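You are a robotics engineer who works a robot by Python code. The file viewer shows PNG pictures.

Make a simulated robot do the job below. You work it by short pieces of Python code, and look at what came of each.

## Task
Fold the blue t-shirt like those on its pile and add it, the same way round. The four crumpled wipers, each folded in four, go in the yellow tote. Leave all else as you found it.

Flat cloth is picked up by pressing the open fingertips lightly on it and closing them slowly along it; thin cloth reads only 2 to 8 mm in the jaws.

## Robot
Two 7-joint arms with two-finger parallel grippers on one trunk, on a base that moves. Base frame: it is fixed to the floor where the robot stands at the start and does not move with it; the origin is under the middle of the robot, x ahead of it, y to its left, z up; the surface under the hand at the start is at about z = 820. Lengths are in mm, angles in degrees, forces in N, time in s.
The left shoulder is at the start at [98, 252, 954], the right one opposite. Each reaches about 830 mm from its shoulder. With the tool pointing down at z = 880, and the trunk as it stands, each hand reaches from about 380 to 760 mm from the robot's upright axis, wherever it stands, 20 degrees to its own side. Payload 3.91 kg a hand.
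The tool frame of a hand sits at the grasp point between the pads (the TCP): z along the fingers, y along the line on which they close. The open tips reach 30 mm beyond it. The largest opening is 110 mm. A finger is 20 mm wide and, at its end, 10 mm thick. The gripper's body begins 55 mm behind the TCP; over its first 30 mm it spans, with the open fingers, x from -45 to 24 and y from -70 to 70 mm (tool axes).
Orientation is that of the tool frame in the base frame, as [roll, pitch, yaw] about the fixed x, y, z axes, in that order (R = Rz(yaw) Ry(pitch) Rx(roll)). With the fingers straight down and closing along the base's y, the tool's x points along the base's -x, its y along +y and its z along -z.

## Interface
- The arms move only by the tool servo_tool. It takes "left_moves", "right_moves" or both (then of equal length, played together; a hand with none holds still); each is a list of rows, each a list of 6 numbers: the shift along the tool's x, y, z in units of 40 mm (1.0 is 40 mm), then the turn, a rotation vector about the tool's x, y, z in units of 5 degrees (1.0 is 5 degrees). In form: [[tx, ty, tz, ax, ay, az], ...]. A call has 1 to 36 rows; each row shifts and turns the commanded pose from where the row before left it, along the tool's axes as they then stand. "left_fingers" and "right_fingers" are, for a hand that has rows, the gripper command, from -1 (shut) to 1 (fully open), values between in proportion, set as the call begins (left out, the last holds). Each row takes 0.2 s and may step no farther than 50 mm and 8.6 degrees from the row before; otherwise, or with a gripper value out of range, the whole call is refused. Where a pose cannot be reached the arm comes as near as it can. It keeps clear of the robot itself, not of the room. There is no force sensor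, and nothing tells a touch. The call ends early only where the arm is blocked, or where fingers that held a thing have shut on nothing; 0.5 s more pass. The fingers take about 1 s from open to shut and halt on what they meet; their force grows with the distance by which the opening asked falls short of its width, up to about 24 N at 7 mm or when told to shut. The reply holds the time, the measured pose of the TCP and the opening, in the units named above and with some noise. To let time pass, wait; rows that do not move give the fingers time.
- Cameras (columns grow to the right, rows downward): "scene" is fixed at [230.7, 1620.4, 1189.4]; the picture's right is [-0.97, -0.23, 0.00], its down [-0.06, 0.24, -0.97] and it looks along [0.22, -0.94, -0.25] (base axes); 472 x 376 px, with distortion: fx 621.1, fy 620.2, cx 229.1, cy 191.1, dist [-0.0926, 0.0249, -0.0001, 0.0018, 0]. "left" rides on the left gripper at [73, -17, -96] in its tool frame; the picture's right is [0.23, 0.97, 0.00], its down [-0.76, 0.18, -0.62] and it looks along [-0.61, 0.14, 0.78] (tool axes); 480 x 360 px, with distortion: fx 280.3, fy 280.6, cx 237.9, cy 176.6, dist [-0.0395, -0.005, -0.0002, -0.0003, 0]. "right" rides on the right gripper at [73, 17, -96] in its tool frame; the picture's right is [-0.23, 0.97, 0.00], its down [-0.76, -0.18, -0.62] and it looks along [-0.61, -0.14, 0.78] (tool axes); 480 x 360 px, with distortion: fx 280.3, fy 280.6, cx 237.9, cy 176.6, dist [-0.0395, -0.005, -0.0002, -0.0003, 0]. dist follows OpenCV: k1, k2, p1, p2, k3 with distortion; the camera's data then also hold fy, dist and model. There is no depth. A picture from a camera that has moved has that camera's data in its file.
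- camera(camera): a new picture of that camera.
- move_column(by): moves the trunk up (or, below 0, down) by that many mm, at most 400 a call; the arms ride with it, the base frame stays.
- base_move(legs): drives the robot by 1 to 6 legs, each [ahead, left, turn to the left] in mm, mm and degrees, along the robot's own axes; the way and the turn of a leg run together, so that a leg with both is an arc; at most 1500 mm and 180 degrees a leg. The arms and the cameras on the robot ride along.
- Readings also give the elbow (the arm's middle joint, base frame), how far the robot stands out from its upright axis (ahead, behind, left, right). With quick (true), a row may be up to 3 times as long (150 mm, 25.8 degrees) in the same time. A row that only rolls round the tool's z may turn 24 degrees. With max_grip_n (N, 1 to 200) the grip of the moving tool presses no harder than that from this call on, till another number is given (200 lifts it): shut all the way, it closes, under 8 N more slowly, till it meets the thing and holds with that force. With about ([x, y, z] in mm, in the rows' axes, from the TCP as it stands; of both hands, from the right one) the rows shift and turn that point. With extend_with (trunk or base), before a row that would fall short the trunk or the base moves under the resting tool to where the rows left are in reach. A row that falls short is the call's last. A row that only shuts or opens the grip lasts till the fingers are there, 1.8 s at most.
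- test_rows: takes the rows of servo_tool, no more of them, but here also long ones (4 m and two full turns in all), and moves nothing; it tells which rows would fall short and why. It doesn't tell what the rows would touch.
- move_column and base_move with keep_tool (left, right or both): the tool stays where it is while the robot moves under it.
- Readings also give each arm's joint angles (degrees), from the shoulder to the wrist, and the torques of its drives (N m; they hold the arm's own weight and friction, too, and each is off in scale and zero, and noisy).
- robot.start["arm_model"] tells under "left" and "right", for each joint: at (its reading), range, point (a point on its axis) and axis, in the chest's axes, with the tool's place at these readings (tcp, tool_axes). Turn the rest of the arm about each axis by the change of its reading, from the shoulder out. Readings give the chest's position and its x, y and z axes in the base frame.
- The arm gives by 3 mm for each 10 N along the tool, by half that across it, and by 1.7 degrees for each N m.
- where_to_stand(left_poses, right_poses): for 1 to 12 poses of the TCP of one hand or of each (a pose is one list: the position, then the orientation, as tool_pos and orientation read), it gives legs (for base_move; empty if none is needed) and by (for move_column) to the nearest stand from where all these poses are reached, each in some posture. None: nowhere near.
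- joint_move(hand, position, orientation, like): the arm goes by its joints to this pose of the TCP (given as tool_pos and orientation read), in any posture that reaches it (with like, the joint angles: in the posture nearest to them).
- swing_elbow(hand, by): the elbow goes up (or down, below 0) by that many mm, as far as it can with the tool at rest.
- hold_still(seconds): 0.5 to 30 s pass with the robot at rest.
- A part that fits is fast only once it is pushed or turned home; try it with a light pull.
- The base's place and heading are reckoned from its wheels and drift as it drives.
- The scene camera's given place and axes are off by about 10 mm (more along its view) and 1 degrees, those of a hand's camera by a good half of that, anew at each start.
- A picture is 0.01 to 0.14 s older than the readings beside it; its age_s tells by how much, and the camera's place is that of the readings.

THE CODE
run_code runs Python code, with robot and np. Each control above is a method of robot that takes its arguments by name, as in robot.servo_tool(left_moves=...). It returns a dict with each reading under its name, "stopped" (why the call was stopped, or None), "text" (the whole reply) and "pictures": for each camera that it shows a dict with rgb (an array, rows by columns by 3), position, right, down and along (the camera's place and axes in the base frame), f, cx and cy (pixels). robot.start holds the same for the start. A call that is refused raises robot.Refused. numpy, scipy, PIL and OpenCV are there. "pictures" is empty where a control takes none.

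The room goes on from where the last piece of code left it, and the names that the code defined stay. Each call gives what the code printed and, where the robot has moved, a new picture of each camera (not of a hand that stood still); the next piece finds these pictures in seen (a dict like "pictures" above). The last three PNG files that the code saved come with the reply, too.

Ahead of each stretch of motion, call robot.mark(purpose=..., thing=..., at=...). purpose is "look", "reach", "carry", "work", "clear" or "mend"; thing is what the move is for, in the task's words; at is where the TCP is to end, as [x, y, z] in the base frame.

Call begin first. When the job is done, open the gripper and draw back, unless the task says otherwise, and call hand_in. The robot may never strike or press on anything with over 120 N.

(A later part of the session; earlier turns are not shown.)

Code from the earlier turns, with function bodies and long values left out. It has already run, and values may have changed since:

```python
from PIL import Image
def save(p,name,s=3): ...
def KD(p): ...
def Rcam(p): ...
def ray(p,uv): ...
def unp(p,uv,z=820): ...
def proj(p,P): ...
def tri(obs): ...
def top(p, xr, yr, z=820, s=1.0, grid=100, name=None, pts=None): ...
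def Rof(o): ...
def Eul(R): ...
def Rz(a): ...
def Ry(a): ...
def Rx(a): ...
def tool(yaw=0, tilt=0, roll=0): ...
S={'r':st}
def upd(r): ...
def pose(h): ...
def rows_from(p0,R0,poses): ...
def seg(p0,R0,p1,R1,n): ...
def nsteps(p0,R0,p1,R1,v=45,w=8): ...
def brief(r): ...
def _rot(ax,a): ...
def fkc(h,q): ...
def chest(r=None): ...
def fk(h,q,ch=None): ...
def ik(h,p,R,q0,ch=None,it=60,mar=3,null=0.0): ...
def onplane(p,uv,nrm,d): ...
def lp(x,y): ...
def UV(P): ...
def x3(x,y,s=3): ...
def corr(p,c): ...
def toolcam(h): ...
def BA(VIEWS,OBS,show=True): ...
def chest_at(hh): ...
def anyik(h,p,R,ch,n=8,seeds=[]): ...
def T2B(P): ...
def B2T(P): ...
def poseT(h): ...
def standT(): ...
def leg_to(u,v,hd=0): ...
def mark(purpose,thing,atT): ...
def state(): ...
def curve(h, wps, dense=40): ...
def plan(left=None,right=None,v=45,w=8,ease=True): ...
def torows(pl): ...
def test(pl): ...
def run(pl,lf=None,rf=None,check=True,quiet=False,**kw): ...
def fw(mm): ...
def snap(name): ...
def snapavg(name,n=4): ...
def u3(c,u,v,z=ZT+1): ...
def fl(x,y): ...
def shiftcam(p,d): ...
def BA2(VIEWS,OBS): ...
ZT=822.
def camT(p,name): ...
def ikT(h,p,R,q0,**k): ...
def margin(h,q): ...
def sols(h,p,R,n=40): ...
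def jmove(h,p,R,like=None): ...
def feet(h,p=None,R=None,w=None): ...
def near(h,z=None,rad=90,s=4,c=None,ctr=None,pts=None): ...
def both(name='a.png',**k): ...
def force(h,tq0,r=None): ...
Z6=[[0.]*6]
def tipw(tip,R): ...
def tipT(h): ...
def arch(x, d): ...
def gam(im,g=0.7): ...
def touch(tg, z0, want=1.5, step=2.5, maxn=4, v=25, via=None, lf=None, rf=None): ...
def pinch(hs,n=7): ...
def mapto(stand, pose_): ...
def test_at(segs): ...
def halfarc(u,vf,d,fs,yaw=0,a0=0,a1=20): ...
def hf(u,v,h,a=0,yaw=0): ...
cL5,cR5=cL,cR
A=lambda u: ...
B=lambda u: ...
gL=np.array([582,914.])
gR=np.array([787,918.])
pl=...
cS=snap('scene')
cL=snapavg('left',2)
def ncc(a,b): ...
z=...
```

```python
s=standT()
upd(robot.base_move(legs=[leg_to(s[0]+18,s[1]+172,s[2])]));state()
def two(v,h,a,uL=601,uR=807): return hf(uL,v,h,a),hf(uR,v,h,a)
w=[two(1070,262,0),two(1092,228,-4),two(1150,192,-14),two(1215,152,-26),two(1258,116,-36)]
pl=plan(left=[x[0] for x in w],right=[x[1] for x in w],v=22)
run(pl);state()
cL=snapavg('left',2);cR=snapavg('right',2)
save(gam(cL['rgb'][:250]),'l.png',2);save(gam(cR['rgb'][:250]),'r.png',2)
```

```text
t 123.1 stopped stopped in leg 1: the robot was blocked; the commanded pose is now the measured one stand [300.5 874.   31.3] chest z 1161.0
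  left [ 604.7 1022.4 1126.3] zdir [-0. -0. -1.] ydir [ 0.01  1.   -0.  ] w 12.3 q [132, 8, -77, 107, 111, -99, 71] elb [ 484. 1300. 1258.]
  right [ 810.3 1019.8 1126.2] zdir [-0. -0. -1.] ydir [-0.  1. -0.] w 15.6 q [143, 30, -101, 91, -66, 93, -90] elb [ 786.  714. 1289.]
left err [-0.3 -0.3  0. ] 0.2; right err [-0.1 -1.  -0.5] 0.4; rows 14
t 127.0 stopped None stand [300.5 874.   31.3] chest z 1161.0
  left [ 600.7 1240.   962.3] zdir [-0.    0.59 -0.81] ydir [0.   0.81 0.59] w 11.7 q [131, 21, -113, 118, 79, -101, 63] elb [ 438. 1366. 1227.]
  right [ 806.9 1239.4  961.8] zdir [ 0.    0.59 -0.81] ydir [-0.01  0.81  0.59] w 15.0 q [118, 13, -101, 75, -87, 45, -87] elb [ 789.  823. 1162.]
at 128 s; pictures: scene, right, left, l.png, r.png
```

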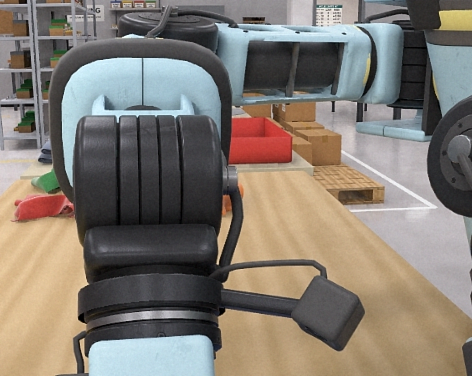

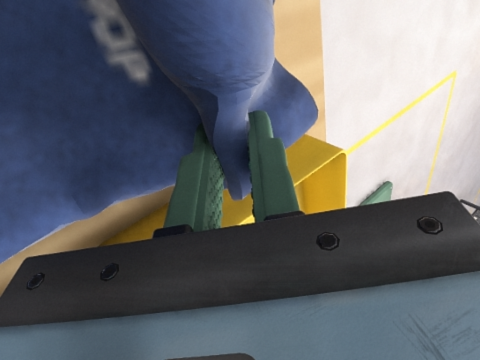

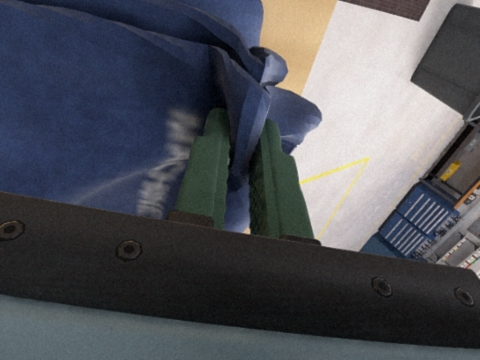

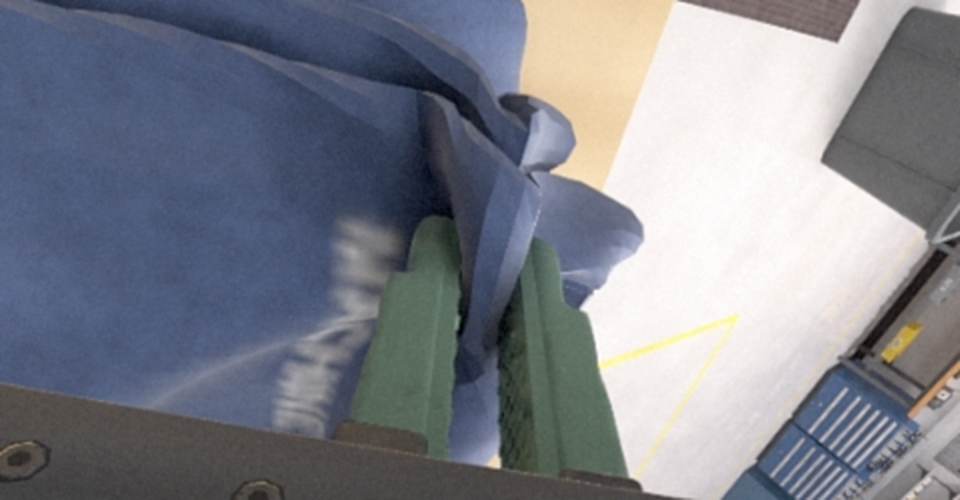

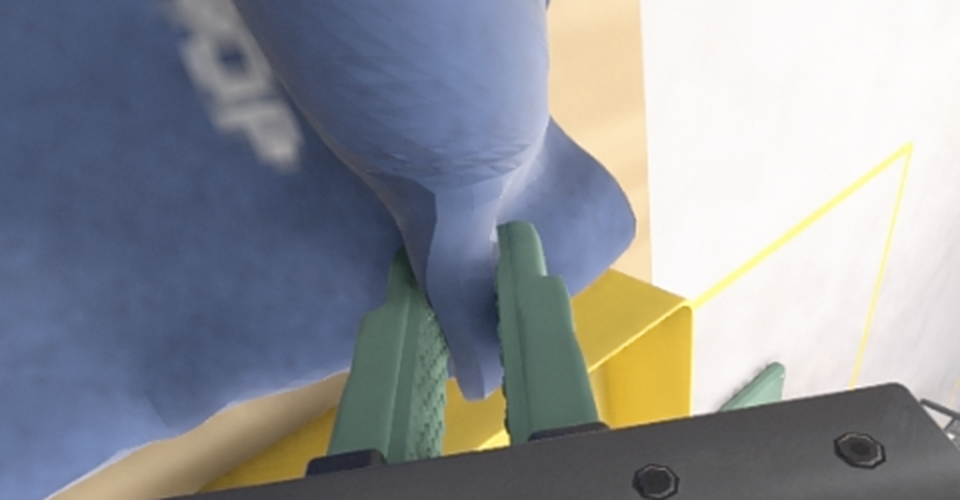

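```python
w=[two(1246,82,-30),two(1226,56,-16),two(1220,42,-4)]
pl=plan(left=[x[0] for x in w],right=[x[1] for x in w],v=15)
run(pl);state()
cL=snapavg('left',2);cR=snapavg('right',2)
save(gam(cL['rgb'][:250]),'l.png',2);save(gam(cR['rgb'][:250]),'r.png',2)
```

```text
STOPPED stopped in row 5 (right hand): the arm was blocked; the commanded pose is now the measured one
t 129.4 stopped stopped in row 5 (right hand): the arm was blocked; the commanded pose is now the measured one stand [300.5 874.   31.3] chest z 1160.0
  left [ 602.3 1228.9  925.9] zdir [ 0.    0.46 -0.89] ydir [-0.    0.89  0.46] w 11.7 q [126, 24, -112, 117, 78, -94, 63] elb [ 433. 1376. 1200.]
  right [ 807.  1229.5  925.9] zdir [-0.    0.47 -0.88] ydir [0.01 0.88 0.47] w 15.0 q [116, 10, -103, 71, -85, 50, -88] elb [ 783.  837. 1151.]
t 129.4 stopped stopped in row 5 (right hand): the arm was blocked; the commanded pose is now the measured one stand [300.5 874.   31.3] chest z 1160.0
  left [ 602.3 1228.9  925.9] zdir [ 0.    0.46 -0.89] ydir [-0.    0.89  0.46] w 11.7 q [126, 24, -112, 117, 78, -94, 63] elb [ 433. 1376. 1200.]
  right [ 807.  1229.5  925.9] zdir [-0.    0.47 -0.88] ydir [0.01 0.88 0.47] w 15.0 q [116, 10, -103, 71, -85, 50, -88] elb [ 783.  837. 1151.]
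at 129 s; pictures: scene, right, left, l.png, r.png
```

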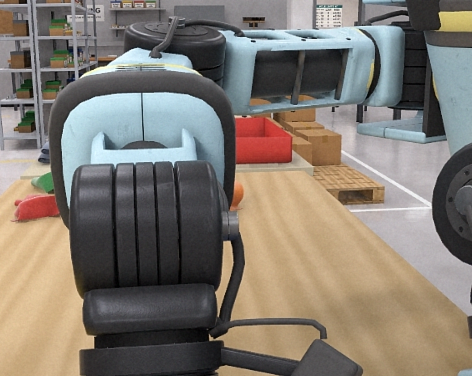

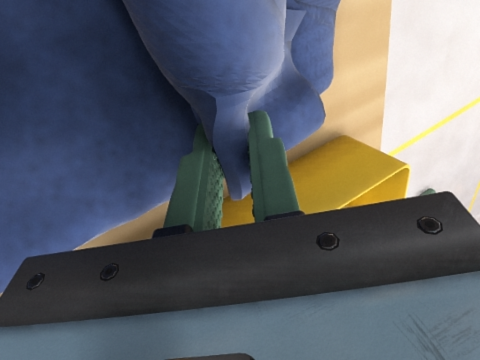

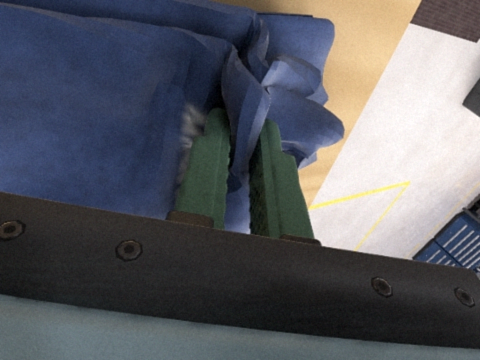

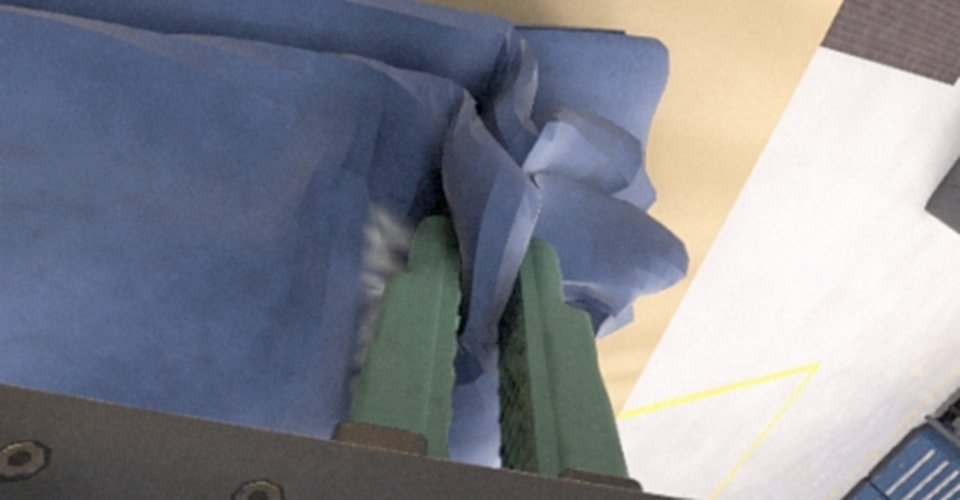

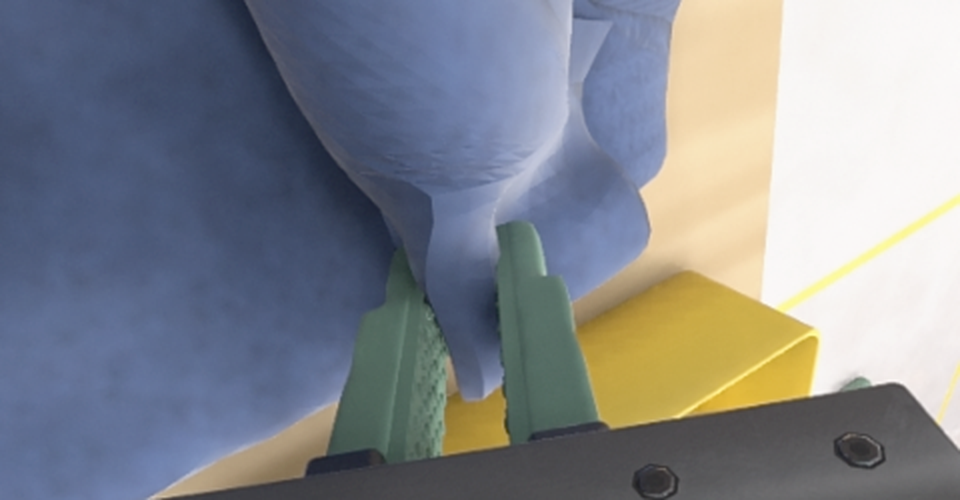

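```python
print(S['r']['right_joint torques'],S['r']['left_joint torques'])
s=standT()
mark('mend','the blue t-shirt',poseT('right')[0])
upd(robot.base_move(legs=[leg_to(s[0]-35,s[1],s[2])],keep_tool='both'));state()
w=[two(1228,58,-18),two(1220,42,-7)]
pl=plan(left=[x[0] for x in w],right=[x[1] for x in w],v=15)
mark('carry','the blue t-shirt',pl['right'][-1][0])
if not S['r']['stopped']: run(pl);state()
cL=snapavg('left',2);cR=snapavg('right',2)
save(gam(cL['rgb'][:250]),'l.png',2);save(gam(cR['rgb'][:250]),'r.png',2)
```

```text
[20.42, 0.23, 9.01, -1.31, 0.08, -0.37, 0.25] [18.43, -0.16, 6.45, -0.24, 0.12, -0.36, 0.2]
t 131.1 stopped None stand [267.4 879.3  31. ] chest z 1160.2
  left [ 602.2 1228.7  926.5] zdir [ 0.    0.46 -0.89] ydir [-0.    0.89  0.46] w 11.7 q [125, 20, -111, 109, 78, -94, 58] elb [ 415. 1364. 1196.]
  right [ 807.2 1229.3  926.3] zdir [-0.    0.47 -0.88] ydir [0.01 0.88 0.47] w 15.0 q [115, 10, -100, 63, -82, 52, -97] elb [ 747.  841. 1143.]
left err [ 1.3  2.5 14.3] 2.0; right err [-1.1  5.7 19.8] 2.8; rows 4
t 132.4 stopped None stand [267.3 879.5  31.1] chest z 1160.8
  left [ 602.3 1218.9  908.1] zdir [ 0.02  0.15 -0.99] ydir [-0.01  0.99  0.15] w 14.4 q [119, 28, -105, 108, 83, -82, 50] elb [ 380. 1395. 1166.]
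  right [ 805.9 1222.1  913.6] zdir [ 0.01  0.17 -0.99] ydir [0.   0.99 0.17] w 17.1 q [115, -3, -103, 43, -78, 71, -104] elb [ 707.  903. 1143.]
at 133 s; pictures: scene, right, left, l.png, r.png
```

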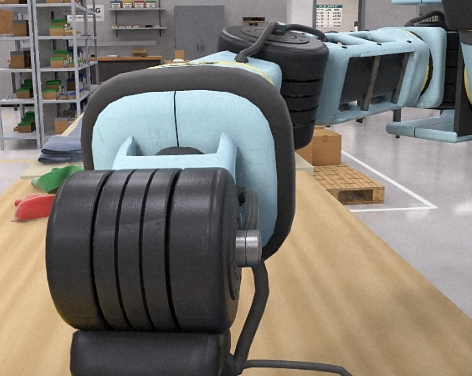

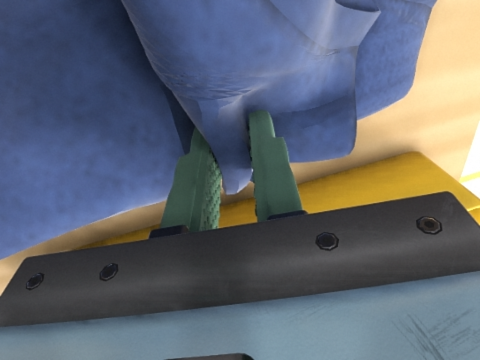

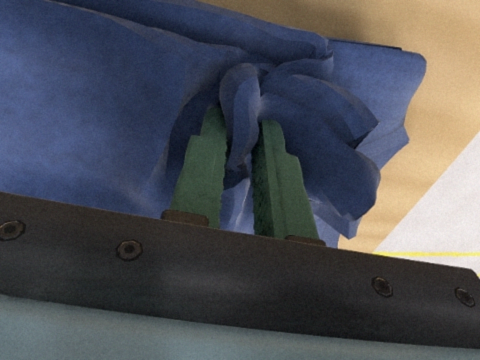

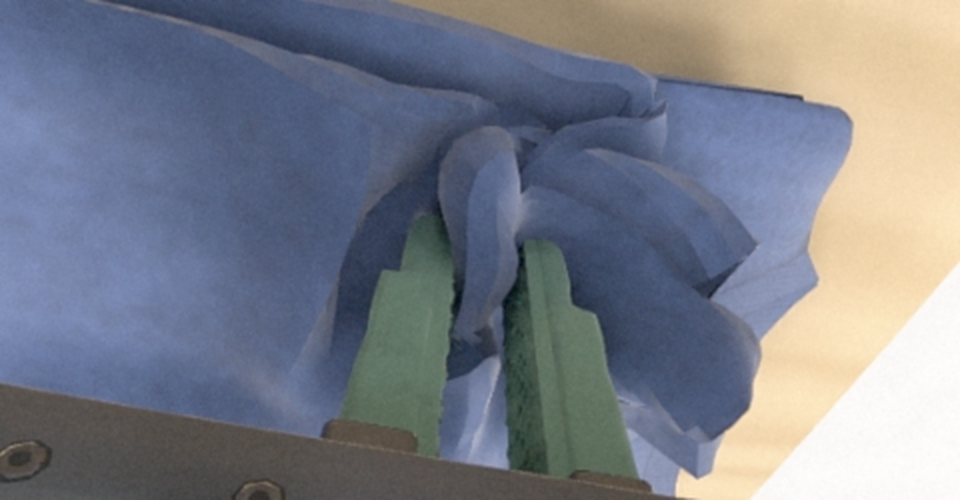

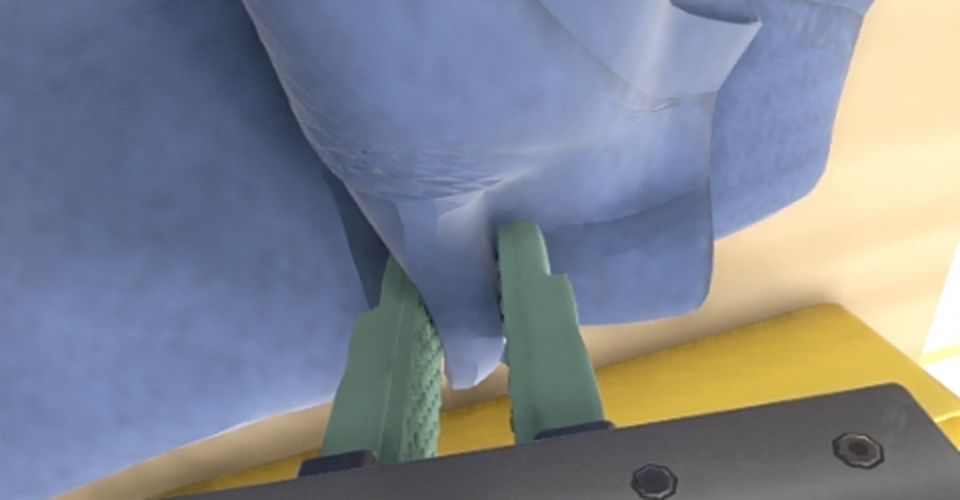

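```python
def nudge(h,d):
    R=poseT(h)[1];return [[float(x) for x in np.r_[R.T@np.array(d,float)/40,0,0,0]]]
upd(robot.servo_tool(left_moves=nudge('left',[0,0,22]),right_moves=nudge('right',[0,0,26])));state()
print(tipT('left'),tipT('right'))
def hq(u,v,h,a,b): return tipw([u,v,ZT+h],Ry(-b)@Rx(-a)@tool(0))
pl=plan(left=[hq(602,1245,64,-7,4),hq(602,1266,60,-5,7)],right=[hq(807,1245,66,-8,8),hq(807,1266,62,-6,15)],v=14)
run(pl);state()
cL=snapavg('left',2);cR=snapavg('right',2)
save(gam(cL['rgb'][:250]),'l.png',2);save(gam(cR['rgb'][:250]),'r.png',2)
```

```text
t 133.8 stopped None stand [267.3 879.3  31. ] chest z 1159.8
  left [ 602.5 1217.4  917.9] zdir [ 0.01  0.13 -0.99] ydir [-0.01  0.99  0.13] w 10.2 q [120, 29, -103, 109, 85, -83, 49] elb [ 378. 1397. 1169.]
  right [ 807.3 1218.5  923.3] zdir [ 0.    0.13 -0.99] ydir [0.   0.99 0.13] w 14.7 q [116, -4, -103, 42, -78, 75, -104] elb [ 705.  905. 1150.]
[ 602.71020711 1221.17945863  888.13728427] [ 807.37004834 1222.32888081  893.54991044]
left err [ 0.3 -2.7 -0.2] 0.6; right err [-0.4 -2.3  0.1] 0.7; rows 5
t 135.4 stopped None stand [267.3 879.4  31. ] chest z 1160.2
  left [ 598.7 1260.7  911.5] zdir [ 0.12  0.08 -0.99] ydir [-0.01  1.    0.08] w 9.3 q [119, 38, -104, 111, 81, -76, 44] elb [ 332. 1424. 1163.]
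  right [ 798.9 1260.6  912.9] zdir [ 0.26  0.09 -0.96] ydir [-0.03  1.    0.09] w 14.1 q [116, -16, -110, 32, -86, 71, -100] elb [ 654.  954. 1142.]
at 136 s; pictures: scene, right, left, l.png, r.png
```

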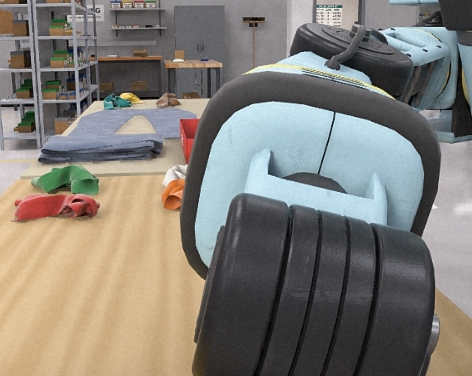

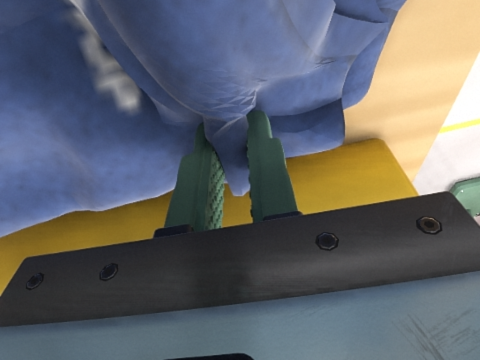

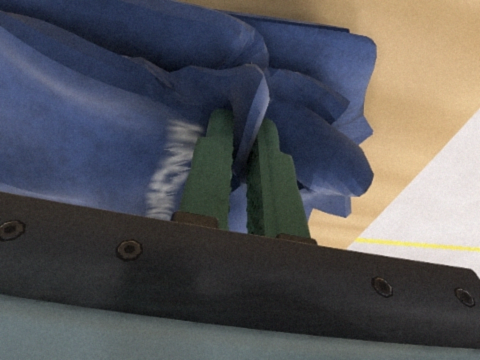

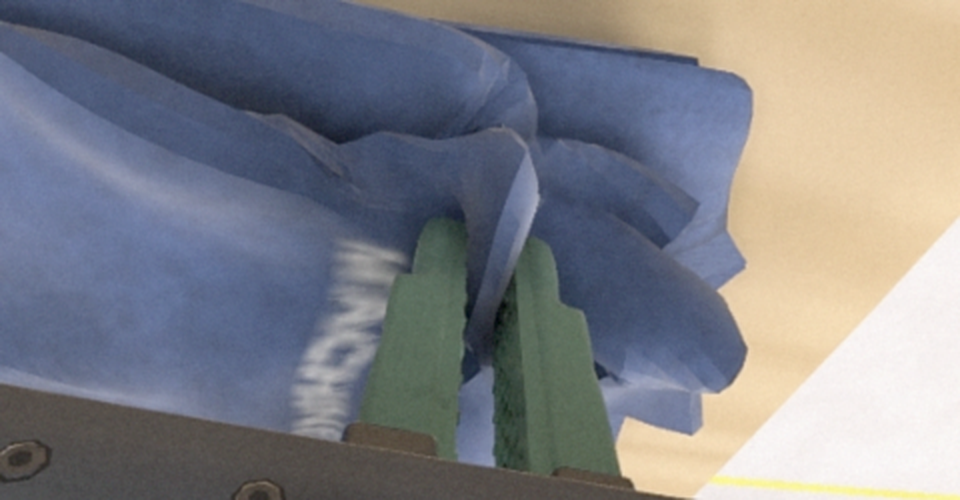

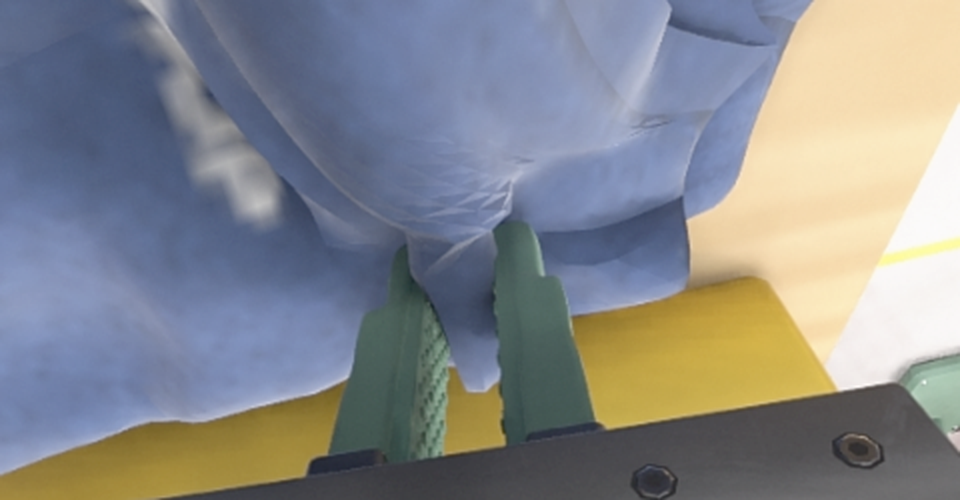

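```python
def settle(tg,z,want=1.2,step=3,maxn=6):
    z=dict(z)
    run(plan(**{h:[tipw([*tg[h][0],z[h]],tg[h][1])] for h in tg},v=10),quiet=True)
    for i in range(maxn):
        d={h:tipT(h)[2]-z[h] for h in tg};print('give',{h:round(float(x),1) for h,x in d.items()},'tip z',{h:round(float(tipT(h)[2]),1) for h in tg})
        todo=[h for h in tg if d[h]<want]
        if not todo:break
        for h in todo:z[h]-=step
        upd(robot.servo_tool(**{h+'_moves':nudge(h,[0,0,-step]) for h in todo}))
    return z
z=settle({'left':([602,1268],Ry(-7)@Rx(2)@tool(0)),'right':([807,1268],Ry(-15)@Rx(2)@tool(0))},{'left':ZT+50,'right':ZT+54},want=1.5,step=4,maxn=4)
state()
```

```text
NOT RUN: right hand would fall short: row 1, 2 (row 1: the arm would meet the robot's body; short by 4.0 mm and 1.0 degrees; no clear posture reaches the last pose from here; it does with the base 100.0 mm ahead and 0.0 to the left; it does with the tool turned by [27.0, 10.0, 8.0] degrees about the base axes; with extend_with the robot looks for a place from which the rows are in reach)
give {'left': 9.8, 'right': 8.0} tip z {'left': 881.8, 'right': 884.0}
t 135.4 stopped None stand [267.3 879.4  31. ] chest z 1160.2
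  left [ 598.7 1260.7  911.5] zdir [ 0.12  0.08 -0.99] ydir [-0.01  1.    0.08] w 9.3 q [119, 38, -104, 111, 81, -76, 44] elb [ 332. 1424. 1163.]
  right [ 798.9 1260.6  912.9] zdir [ 0.26  0.09 -0.96] ydir [-0.03  1.    0.09] w 14.1 q [116, -16, -110, 32, -86, 71, -100] elb [ 654.  954. 1142.]
at 136 s; pictures: scene
```

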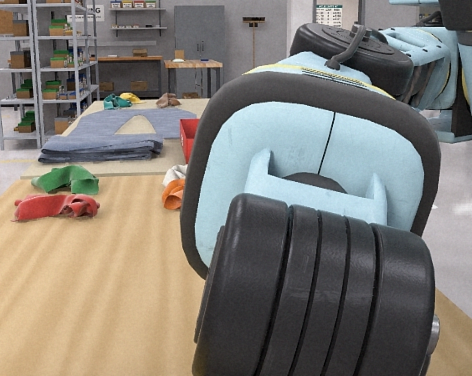

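```python
def settle(tg,z,want=1.2,step=3,maxn=6):
    z=dict(z)
    if not run(plan(**{h:[tipw([*tg[h][0],z[h]],tg[h][1])] for h in tg},v=10),quiet=True): return None
    for i in range(maxn):
        d={h:tipT(h)[2]-z[h] for h in tg};print('give',{h:round(float(x),1) for h,x in d.items()},'tip z',{h:round(float(tipT(h)[2]),1) for h in tg})
        todo=[h for h in tg if d[h]<want]
        if not todo or i==maxn-1:break
        for h in todo:z[h]-=step
        upd(robot.servo_tool(**{h+'_moves':nudge(h,[0,0,-step]) for h in todo}))
    return z
z=settle({'left':([602,1266],Ry(-7)@Rx(1)@tool(0)),'right':([807,1262],Ry(-17)@Rx(4)@tool(0))},{'left':ZT+50,'right':ZT+54},want=1.5,step=4,maxn=4)
state()
```

```text
give {'left': 4.6, 'right': 3.2} tip z {'left': 876.6, 'right': 879.2}
t 137.2 stopped None stand [267.3 879.4  31. ] chest z 1160.8
  left [ 597.6 1265.4  906.4] zdir [ 0.13  0.02 -0.99] ydir [-0.    1.    0.02] w 9.3 q [118, 40, -103, 110, 82, -74, 40] elb [ 322. 1429. 1156.]
  right [ 797.3 1260.5  907.8] zdir [ 0.29  0.07 -0.95] ydir [-0.02  1.    0.07] w 14.1 q [111, -16, -97, 30, -103, 76, -100] elb [ 649.  956. 1123.]
at 137 s; pictures: scene, right, left
```

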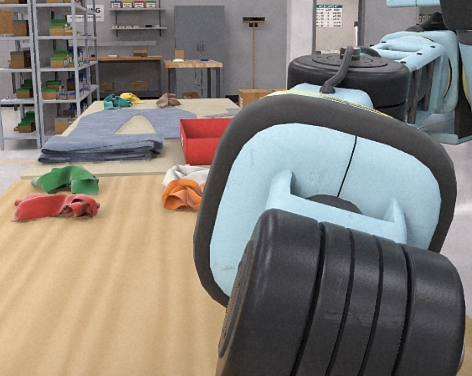

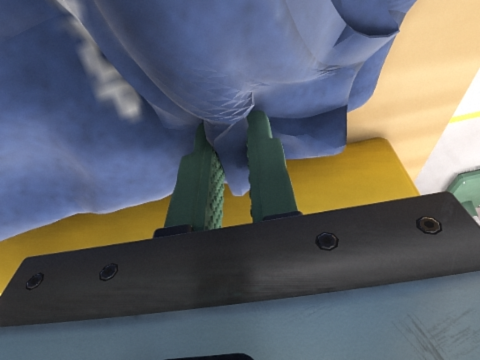

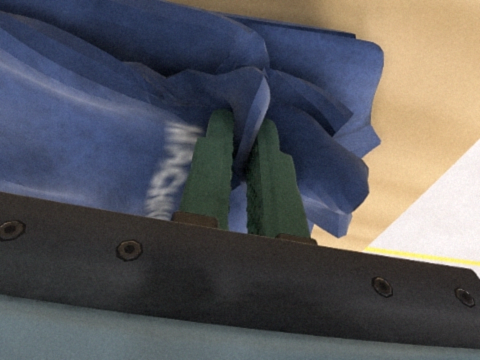

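```python
mark('clear','the blue t-shirt',[760,1120,1080])
upd(robot.servo_tool(left_moves=Z6,right_moves=Z6,left_fingers=fw(42),right_fingers=fw(42)))
upd(robot.servo_tool(left_moves=Z6,right_moves=Z6,left_fingers=fw(74),right_fingers=fw(74)));print(tipT('left'),tipT('right'))
pl=plan(left=[hq(600,1264,100,-3,5),hq(520,1170,260,0,0)],right=[hq(803,1255,102,-8,15),hq(735,1110,260,0,0)],v=[25,45])
run(pl,lf=1,rf=1);state()
cL=snapavg('left',2);cR=snapavg('right',2)
Image.fromarray(gam(np.hstack([top(cL,(500,900),(950,1450),z=865,s=1.5,grid=50),top(cR,(650,1050),(950,1450),z=865,s=1.5,grid=50)]))).save('a.png')
save(gam(cL['rgb'][:250]),'l.png',3)
```

```text
[ 601.26923039 1268.6130667   871.55204944] [ 806.35605142 1264.77958552  877.33047922]
left err [ 1.6  0.3 -0.7] 0.4; right err [ 1.1 -1.7 -5.4] 0.2; rows 9
t 141.5 stopped None stand [267.3 879.4  31. ] chest z 1159.2
  left [ 521.6 1170.3 1111.3] zdir [-0.01 -0.01 -1.  ] ydir [ 0.    1.   -0.01] w 110.1 q [140, 36, -88, 120, 116, -93, 55] elb [ 323. 1404. 1270.]
  right [ 736.1 1108.3 1106.6] zdir [-0.  0. -1.] ydir [0. 1. 0.] w 110.1 q [129, 15, -84, 81, -78, 102, -81] elb [ 751.  807. 1229.]
at 141 s; pictures: scene, right, left, a.png, l.png
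```

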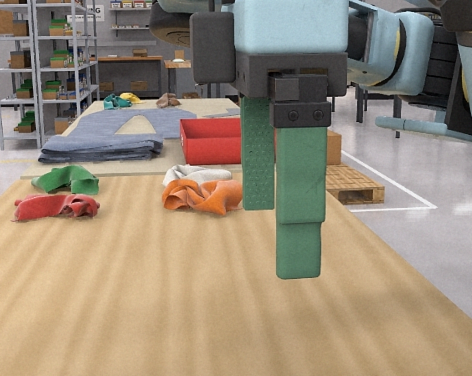

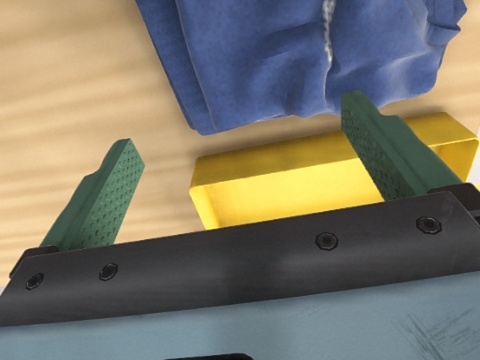

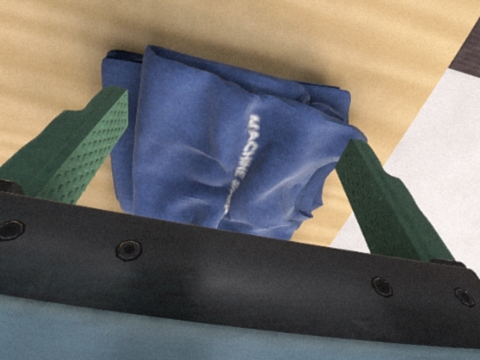

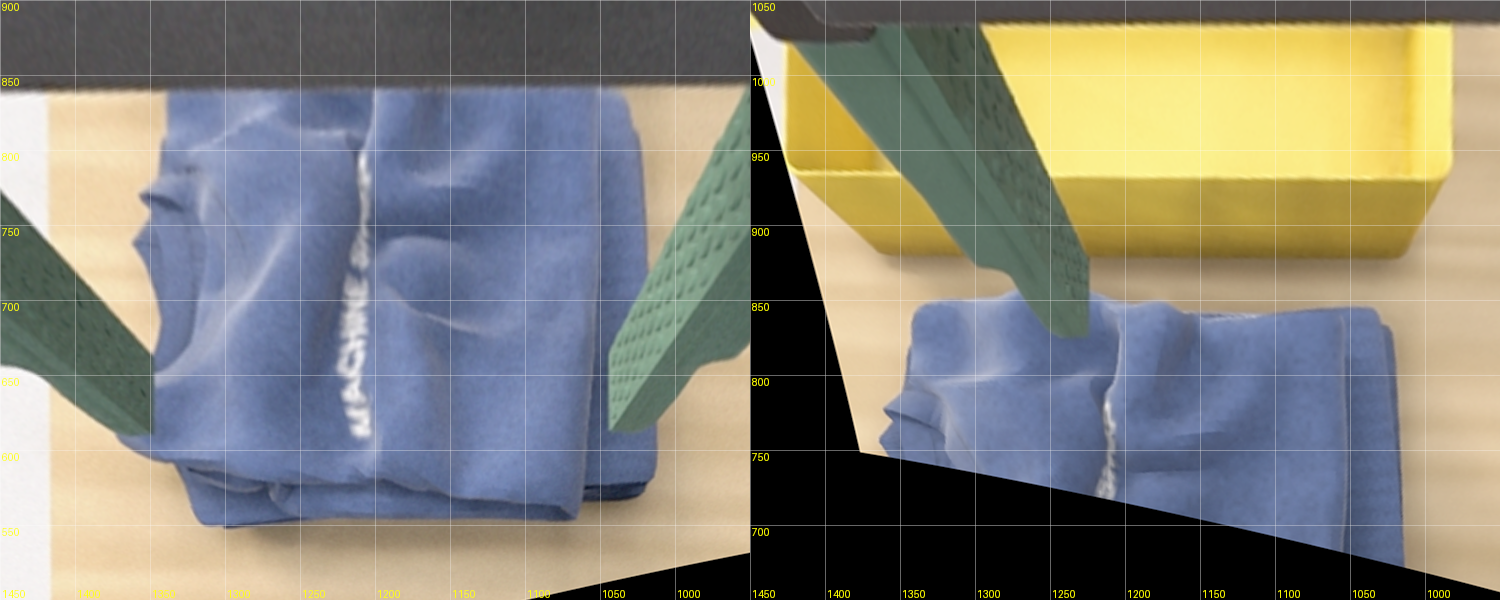

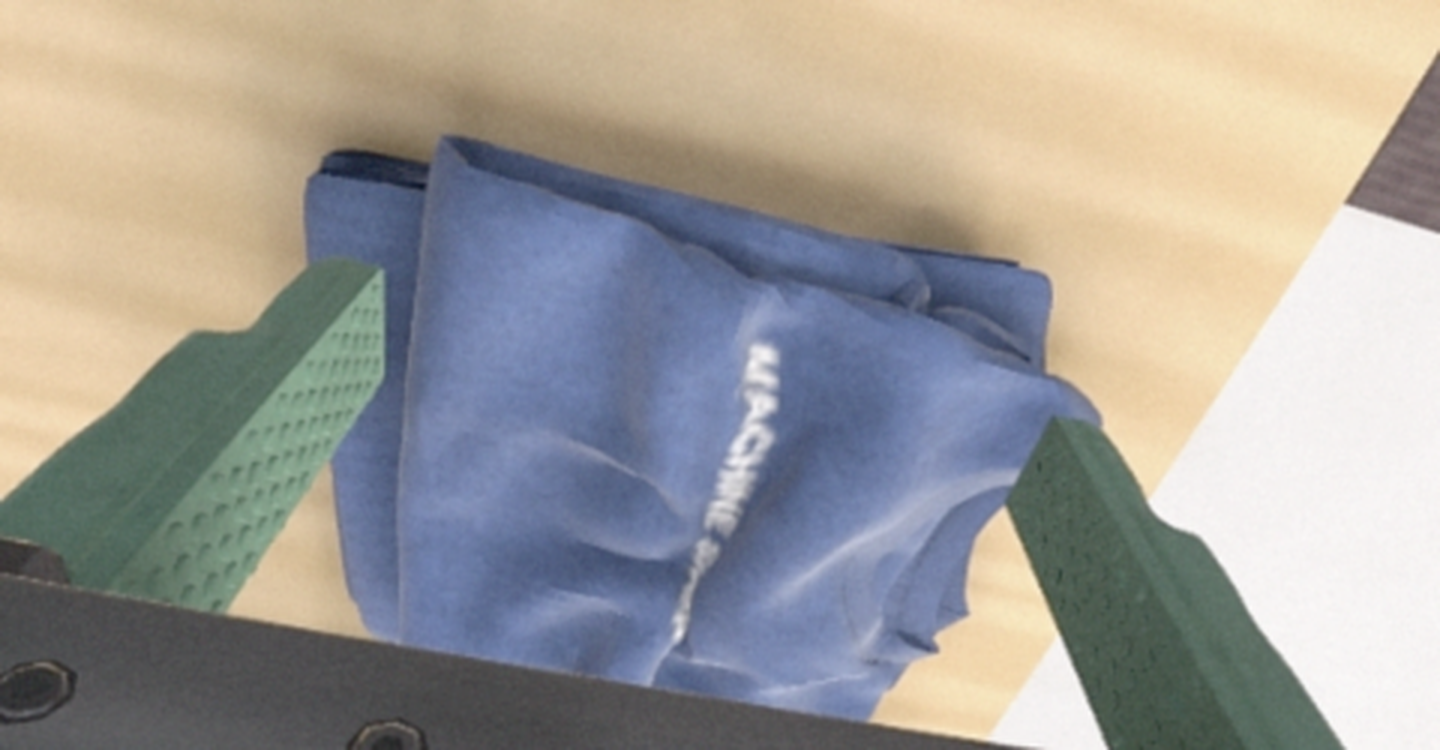

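```python
gL=np.array([598,1088.]);gR=np.array([812,1078.])
mark('reach','the blue t-shirt',[*gR,900])
run(plan(left=[hf(*gL,130),hf(*gL,75)],right=[hf(*gR,130),hf(*gR,75)],v=[45,25]),lf=fw(36),rf=fw(36))
both(rad=80,z=868)
```

```text
left err [-0.  -0.1 -0.3] 0.4; right err [-0.   0.4 -0.2] 0.3; rows 8
at 144 s; pictures: scene, right, left, a.png
```

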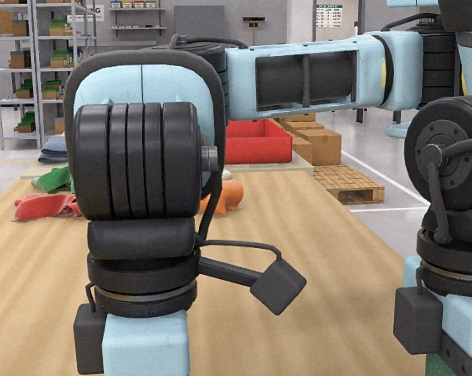

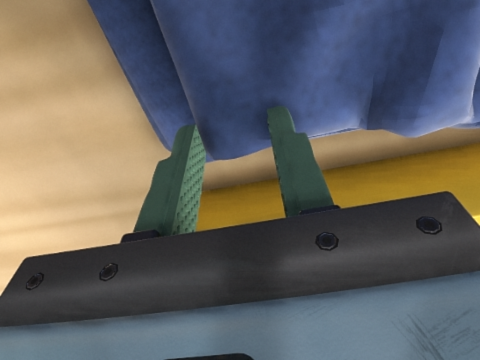

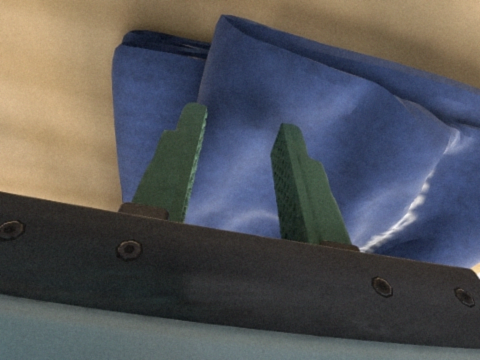

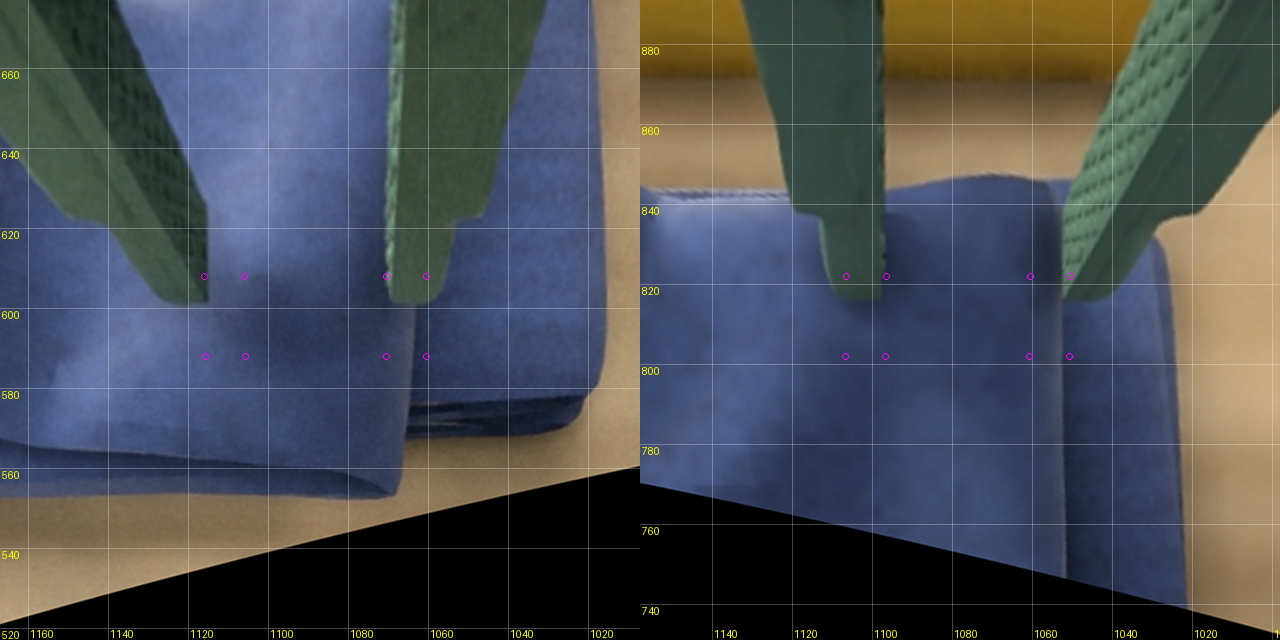

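```python
gL=np.array([598,1087.]);gR=np.array([812,1077.])
z=settle({'left':(gL,tool(0)),'right':(gR,tool(0))},{'left':ZT+46,'right':ZT+48},want=1.0,step=4,maxn=5)
mark('work','the blue t-shirt',[812,1030,900])
pinch(['left','right']);pinch(['left','right'],200);state()
```

```text
give {'left': 2.3, 'right': 1.9} tip z {'left': 870.3, 'right': 871.9}
pinch {'left': 3.6, 'right': 2.4} None 147.7
pinch {'left': 3.6, 'right': 2.4} None 148.1
t 148.1 stopped None stand [267.3 879.4  31. ] chest z 1159.3
  left [ 598.2 1086.2  899.5] zdir [ 0.   -0.01 -1.  ] ydir [ 0.    1.   -0.01] w 3.6 q [120, 14, -105, 110, 89, -75, 64] elb [ 441. 1341. 1168.]
  right [ 811.7 1076.2  902.6] zdir [ 0. -0. -1.] ydir [ 0.  1. -0.] w 2.4 q [110, 22, -92, 79, -94, 85, -92] elb [ 771.  771. 1121.]
at 148 s; pictures: scene, right, left
```

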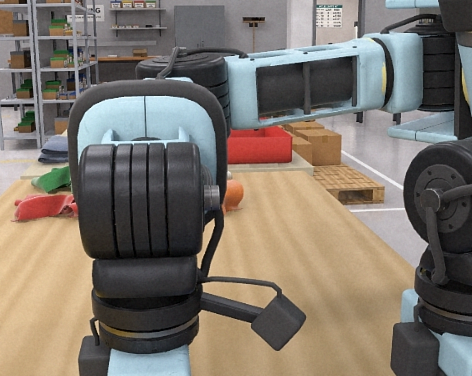

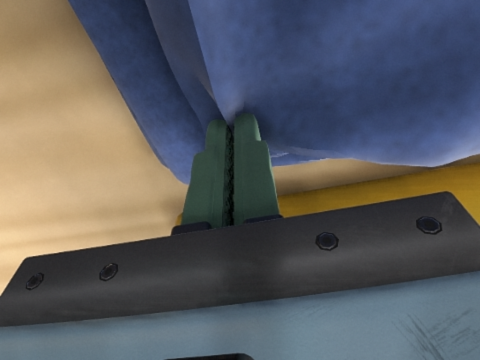

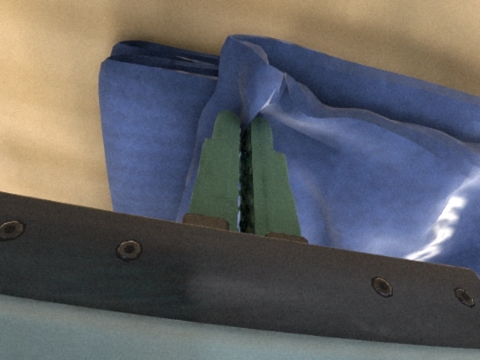

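```python
run(plan(left=[hf(600,1075,66),hf(606,1038,68)],right=[hf(812,1066,68),hf(814,1034,70)],v=14));state()
cL=snapavg('left',2);cR=snapavg('right',2)
save(gam(cL['rgb'][:250]),'l.png',2.5);save(gam(cR['rgb'][:250]),'r.png',2.5)
```

```text
left err [-0.4  1.3 -1.5] 0.3; right err [ 0.4  1.2 -3. ] 0.4; rows 6
t 149.8 stopped None stand [267.3 879.4  31. ] chest z 1160.8
  left [ 605.6 1039.3  918.5] zdir [ 0.    0.01 -1.  ] ydir [0.   1.   0.01] w 3.3 q [121, 7, -103, 107, 92, -77, 68] elb [ 467. 1305. 1179.]
  right [ 814.4 1035.2  919. ] zdir [-0.01 -0.   -1.  ] ydir [ 0.  1. -0.] w 2.4 q [111, 30, -92, 87, -93, 86, -91] elb [ 778.  730. 1131.]
at 150 s; pictures: scene, right, left, l.png, r.png
```

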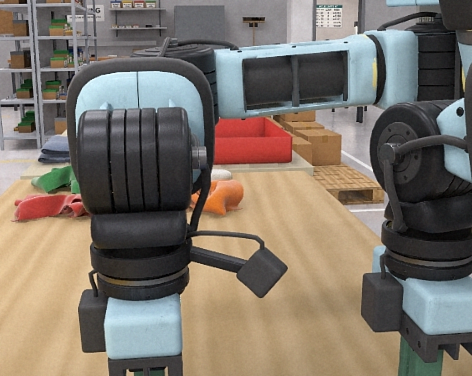

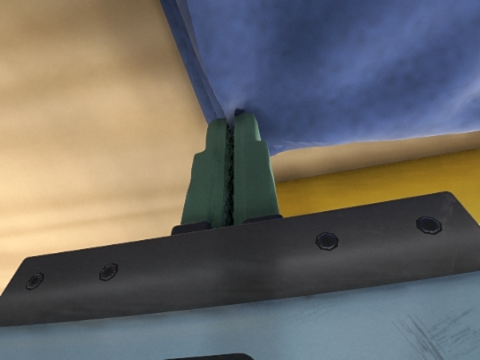

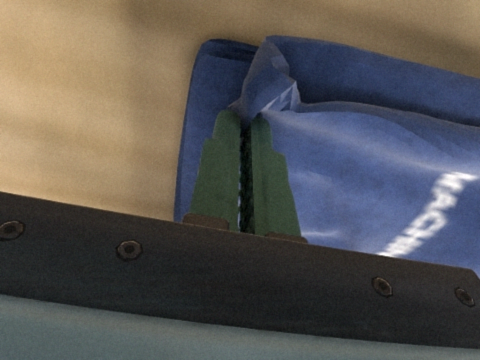

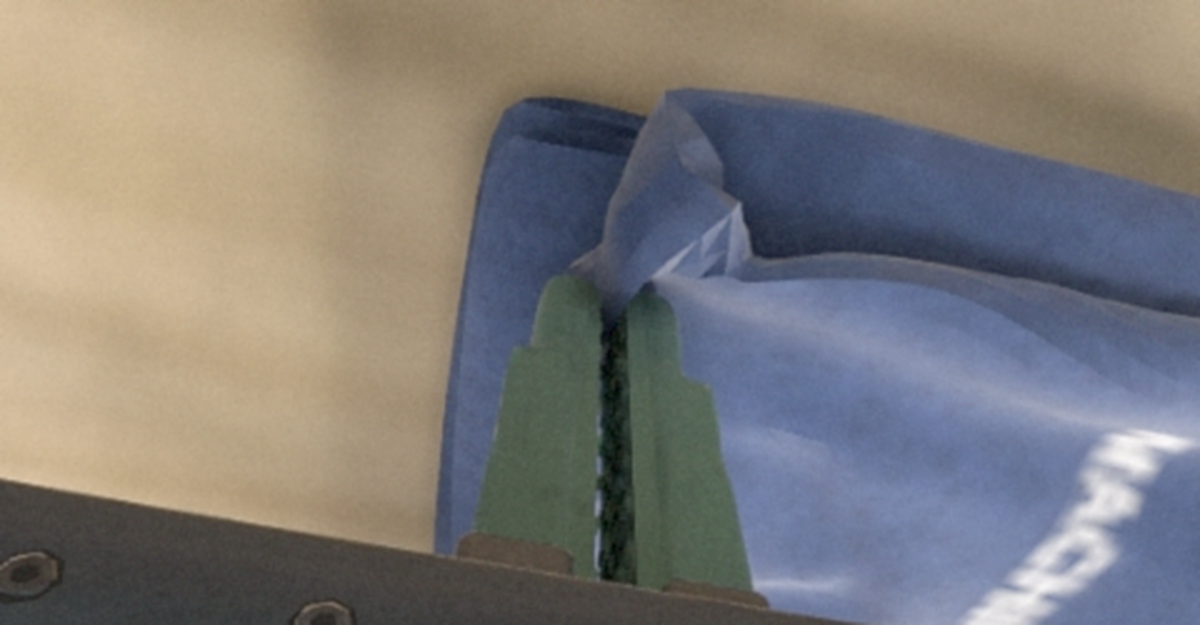

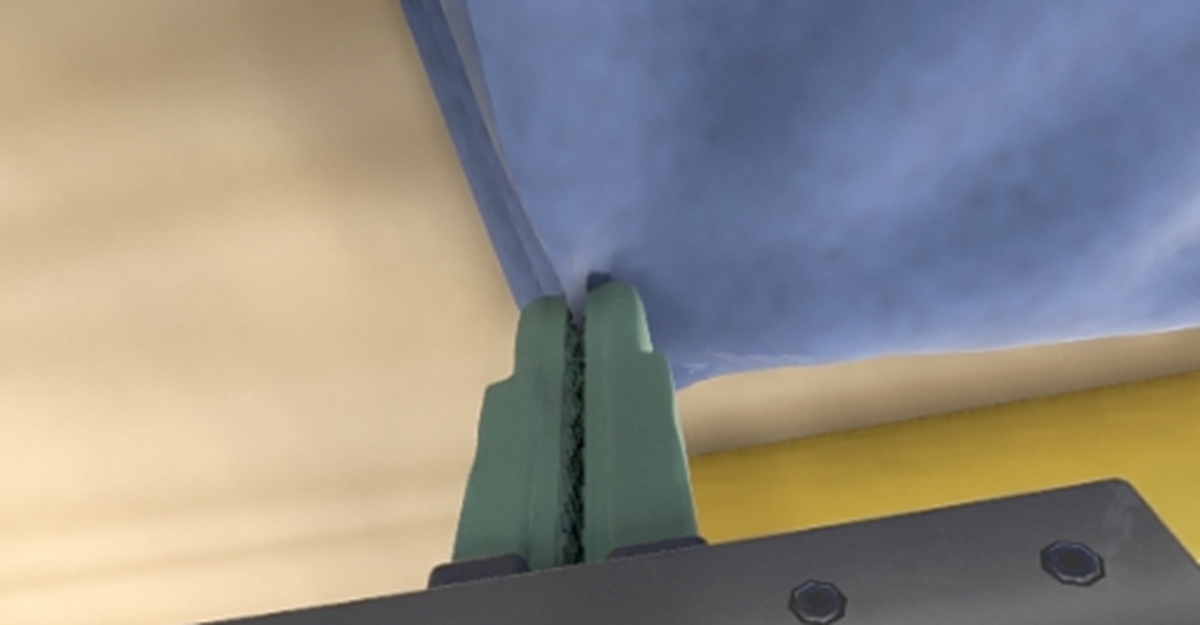

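```python
print(unp(cL,(452,180),872))
run(plan(left=[hf(607,1016,60)],right=[hf(814,1020,62)],v=12))
mark('clear','the blue t-shirt',[735,1110,1110])
upd(robot.servo_tool(left_moves=Z6,right_moves=Z6,left_fingers=fw(34),right_fingers=fw(34)))
pl=plan(left=[hf(605,1014,105),hf(530,1160,270)],right=[hf(812,1018,107),hf(725,1100,270)],v=[25,45])
run(pl,lf=1,rf=1);state()
cL=snapavg('left',2);cR=snapavg('right',2)
Image.fromarray(gam(np.hstack([top(cL,(500,900),(950,1450),z=865,s=1.5,grid=50),top(cR,(650,1050),(950,1450),z=865,s=1.5,grid=50)]))).save('a.png')
save(gam(cL['rgb'][:250]),'l.png',3)
```

```text
[ 616.0049314  1186.26752538  872.        ]
left err [-0.2  0.   0. ] 0.1; right err [-0.  -0.3  0.4] 0.2; rows 4
left err [-0.   0.5 -0.1] 0.5; right err [-0.2 -0.7  0.3] 0.3; rows 9
t 154.3 stopped None stand [267.3 879.4  31. ] chest z 1159.7
  left [ 530.  1160.5 1121.9] zdir [ 0.01 -0.01 -1.  ] ydir [ 0.    1.   -0.01] w 109.8 q [139, 34, -86, 118, 115, -95, 56] elb [ 336. 1399. 1269.]
  right [ 724.8 1099.3 1122.3] zdir [ 0.  0. -1.] ydir [0. 1. 0.] w 110.1 q [130, 16, -82, 84, -77, 103, -79] elb [ 752.  801. 1237.]
at 154 s; pictures: scene, right, left, a.png, l.png
```

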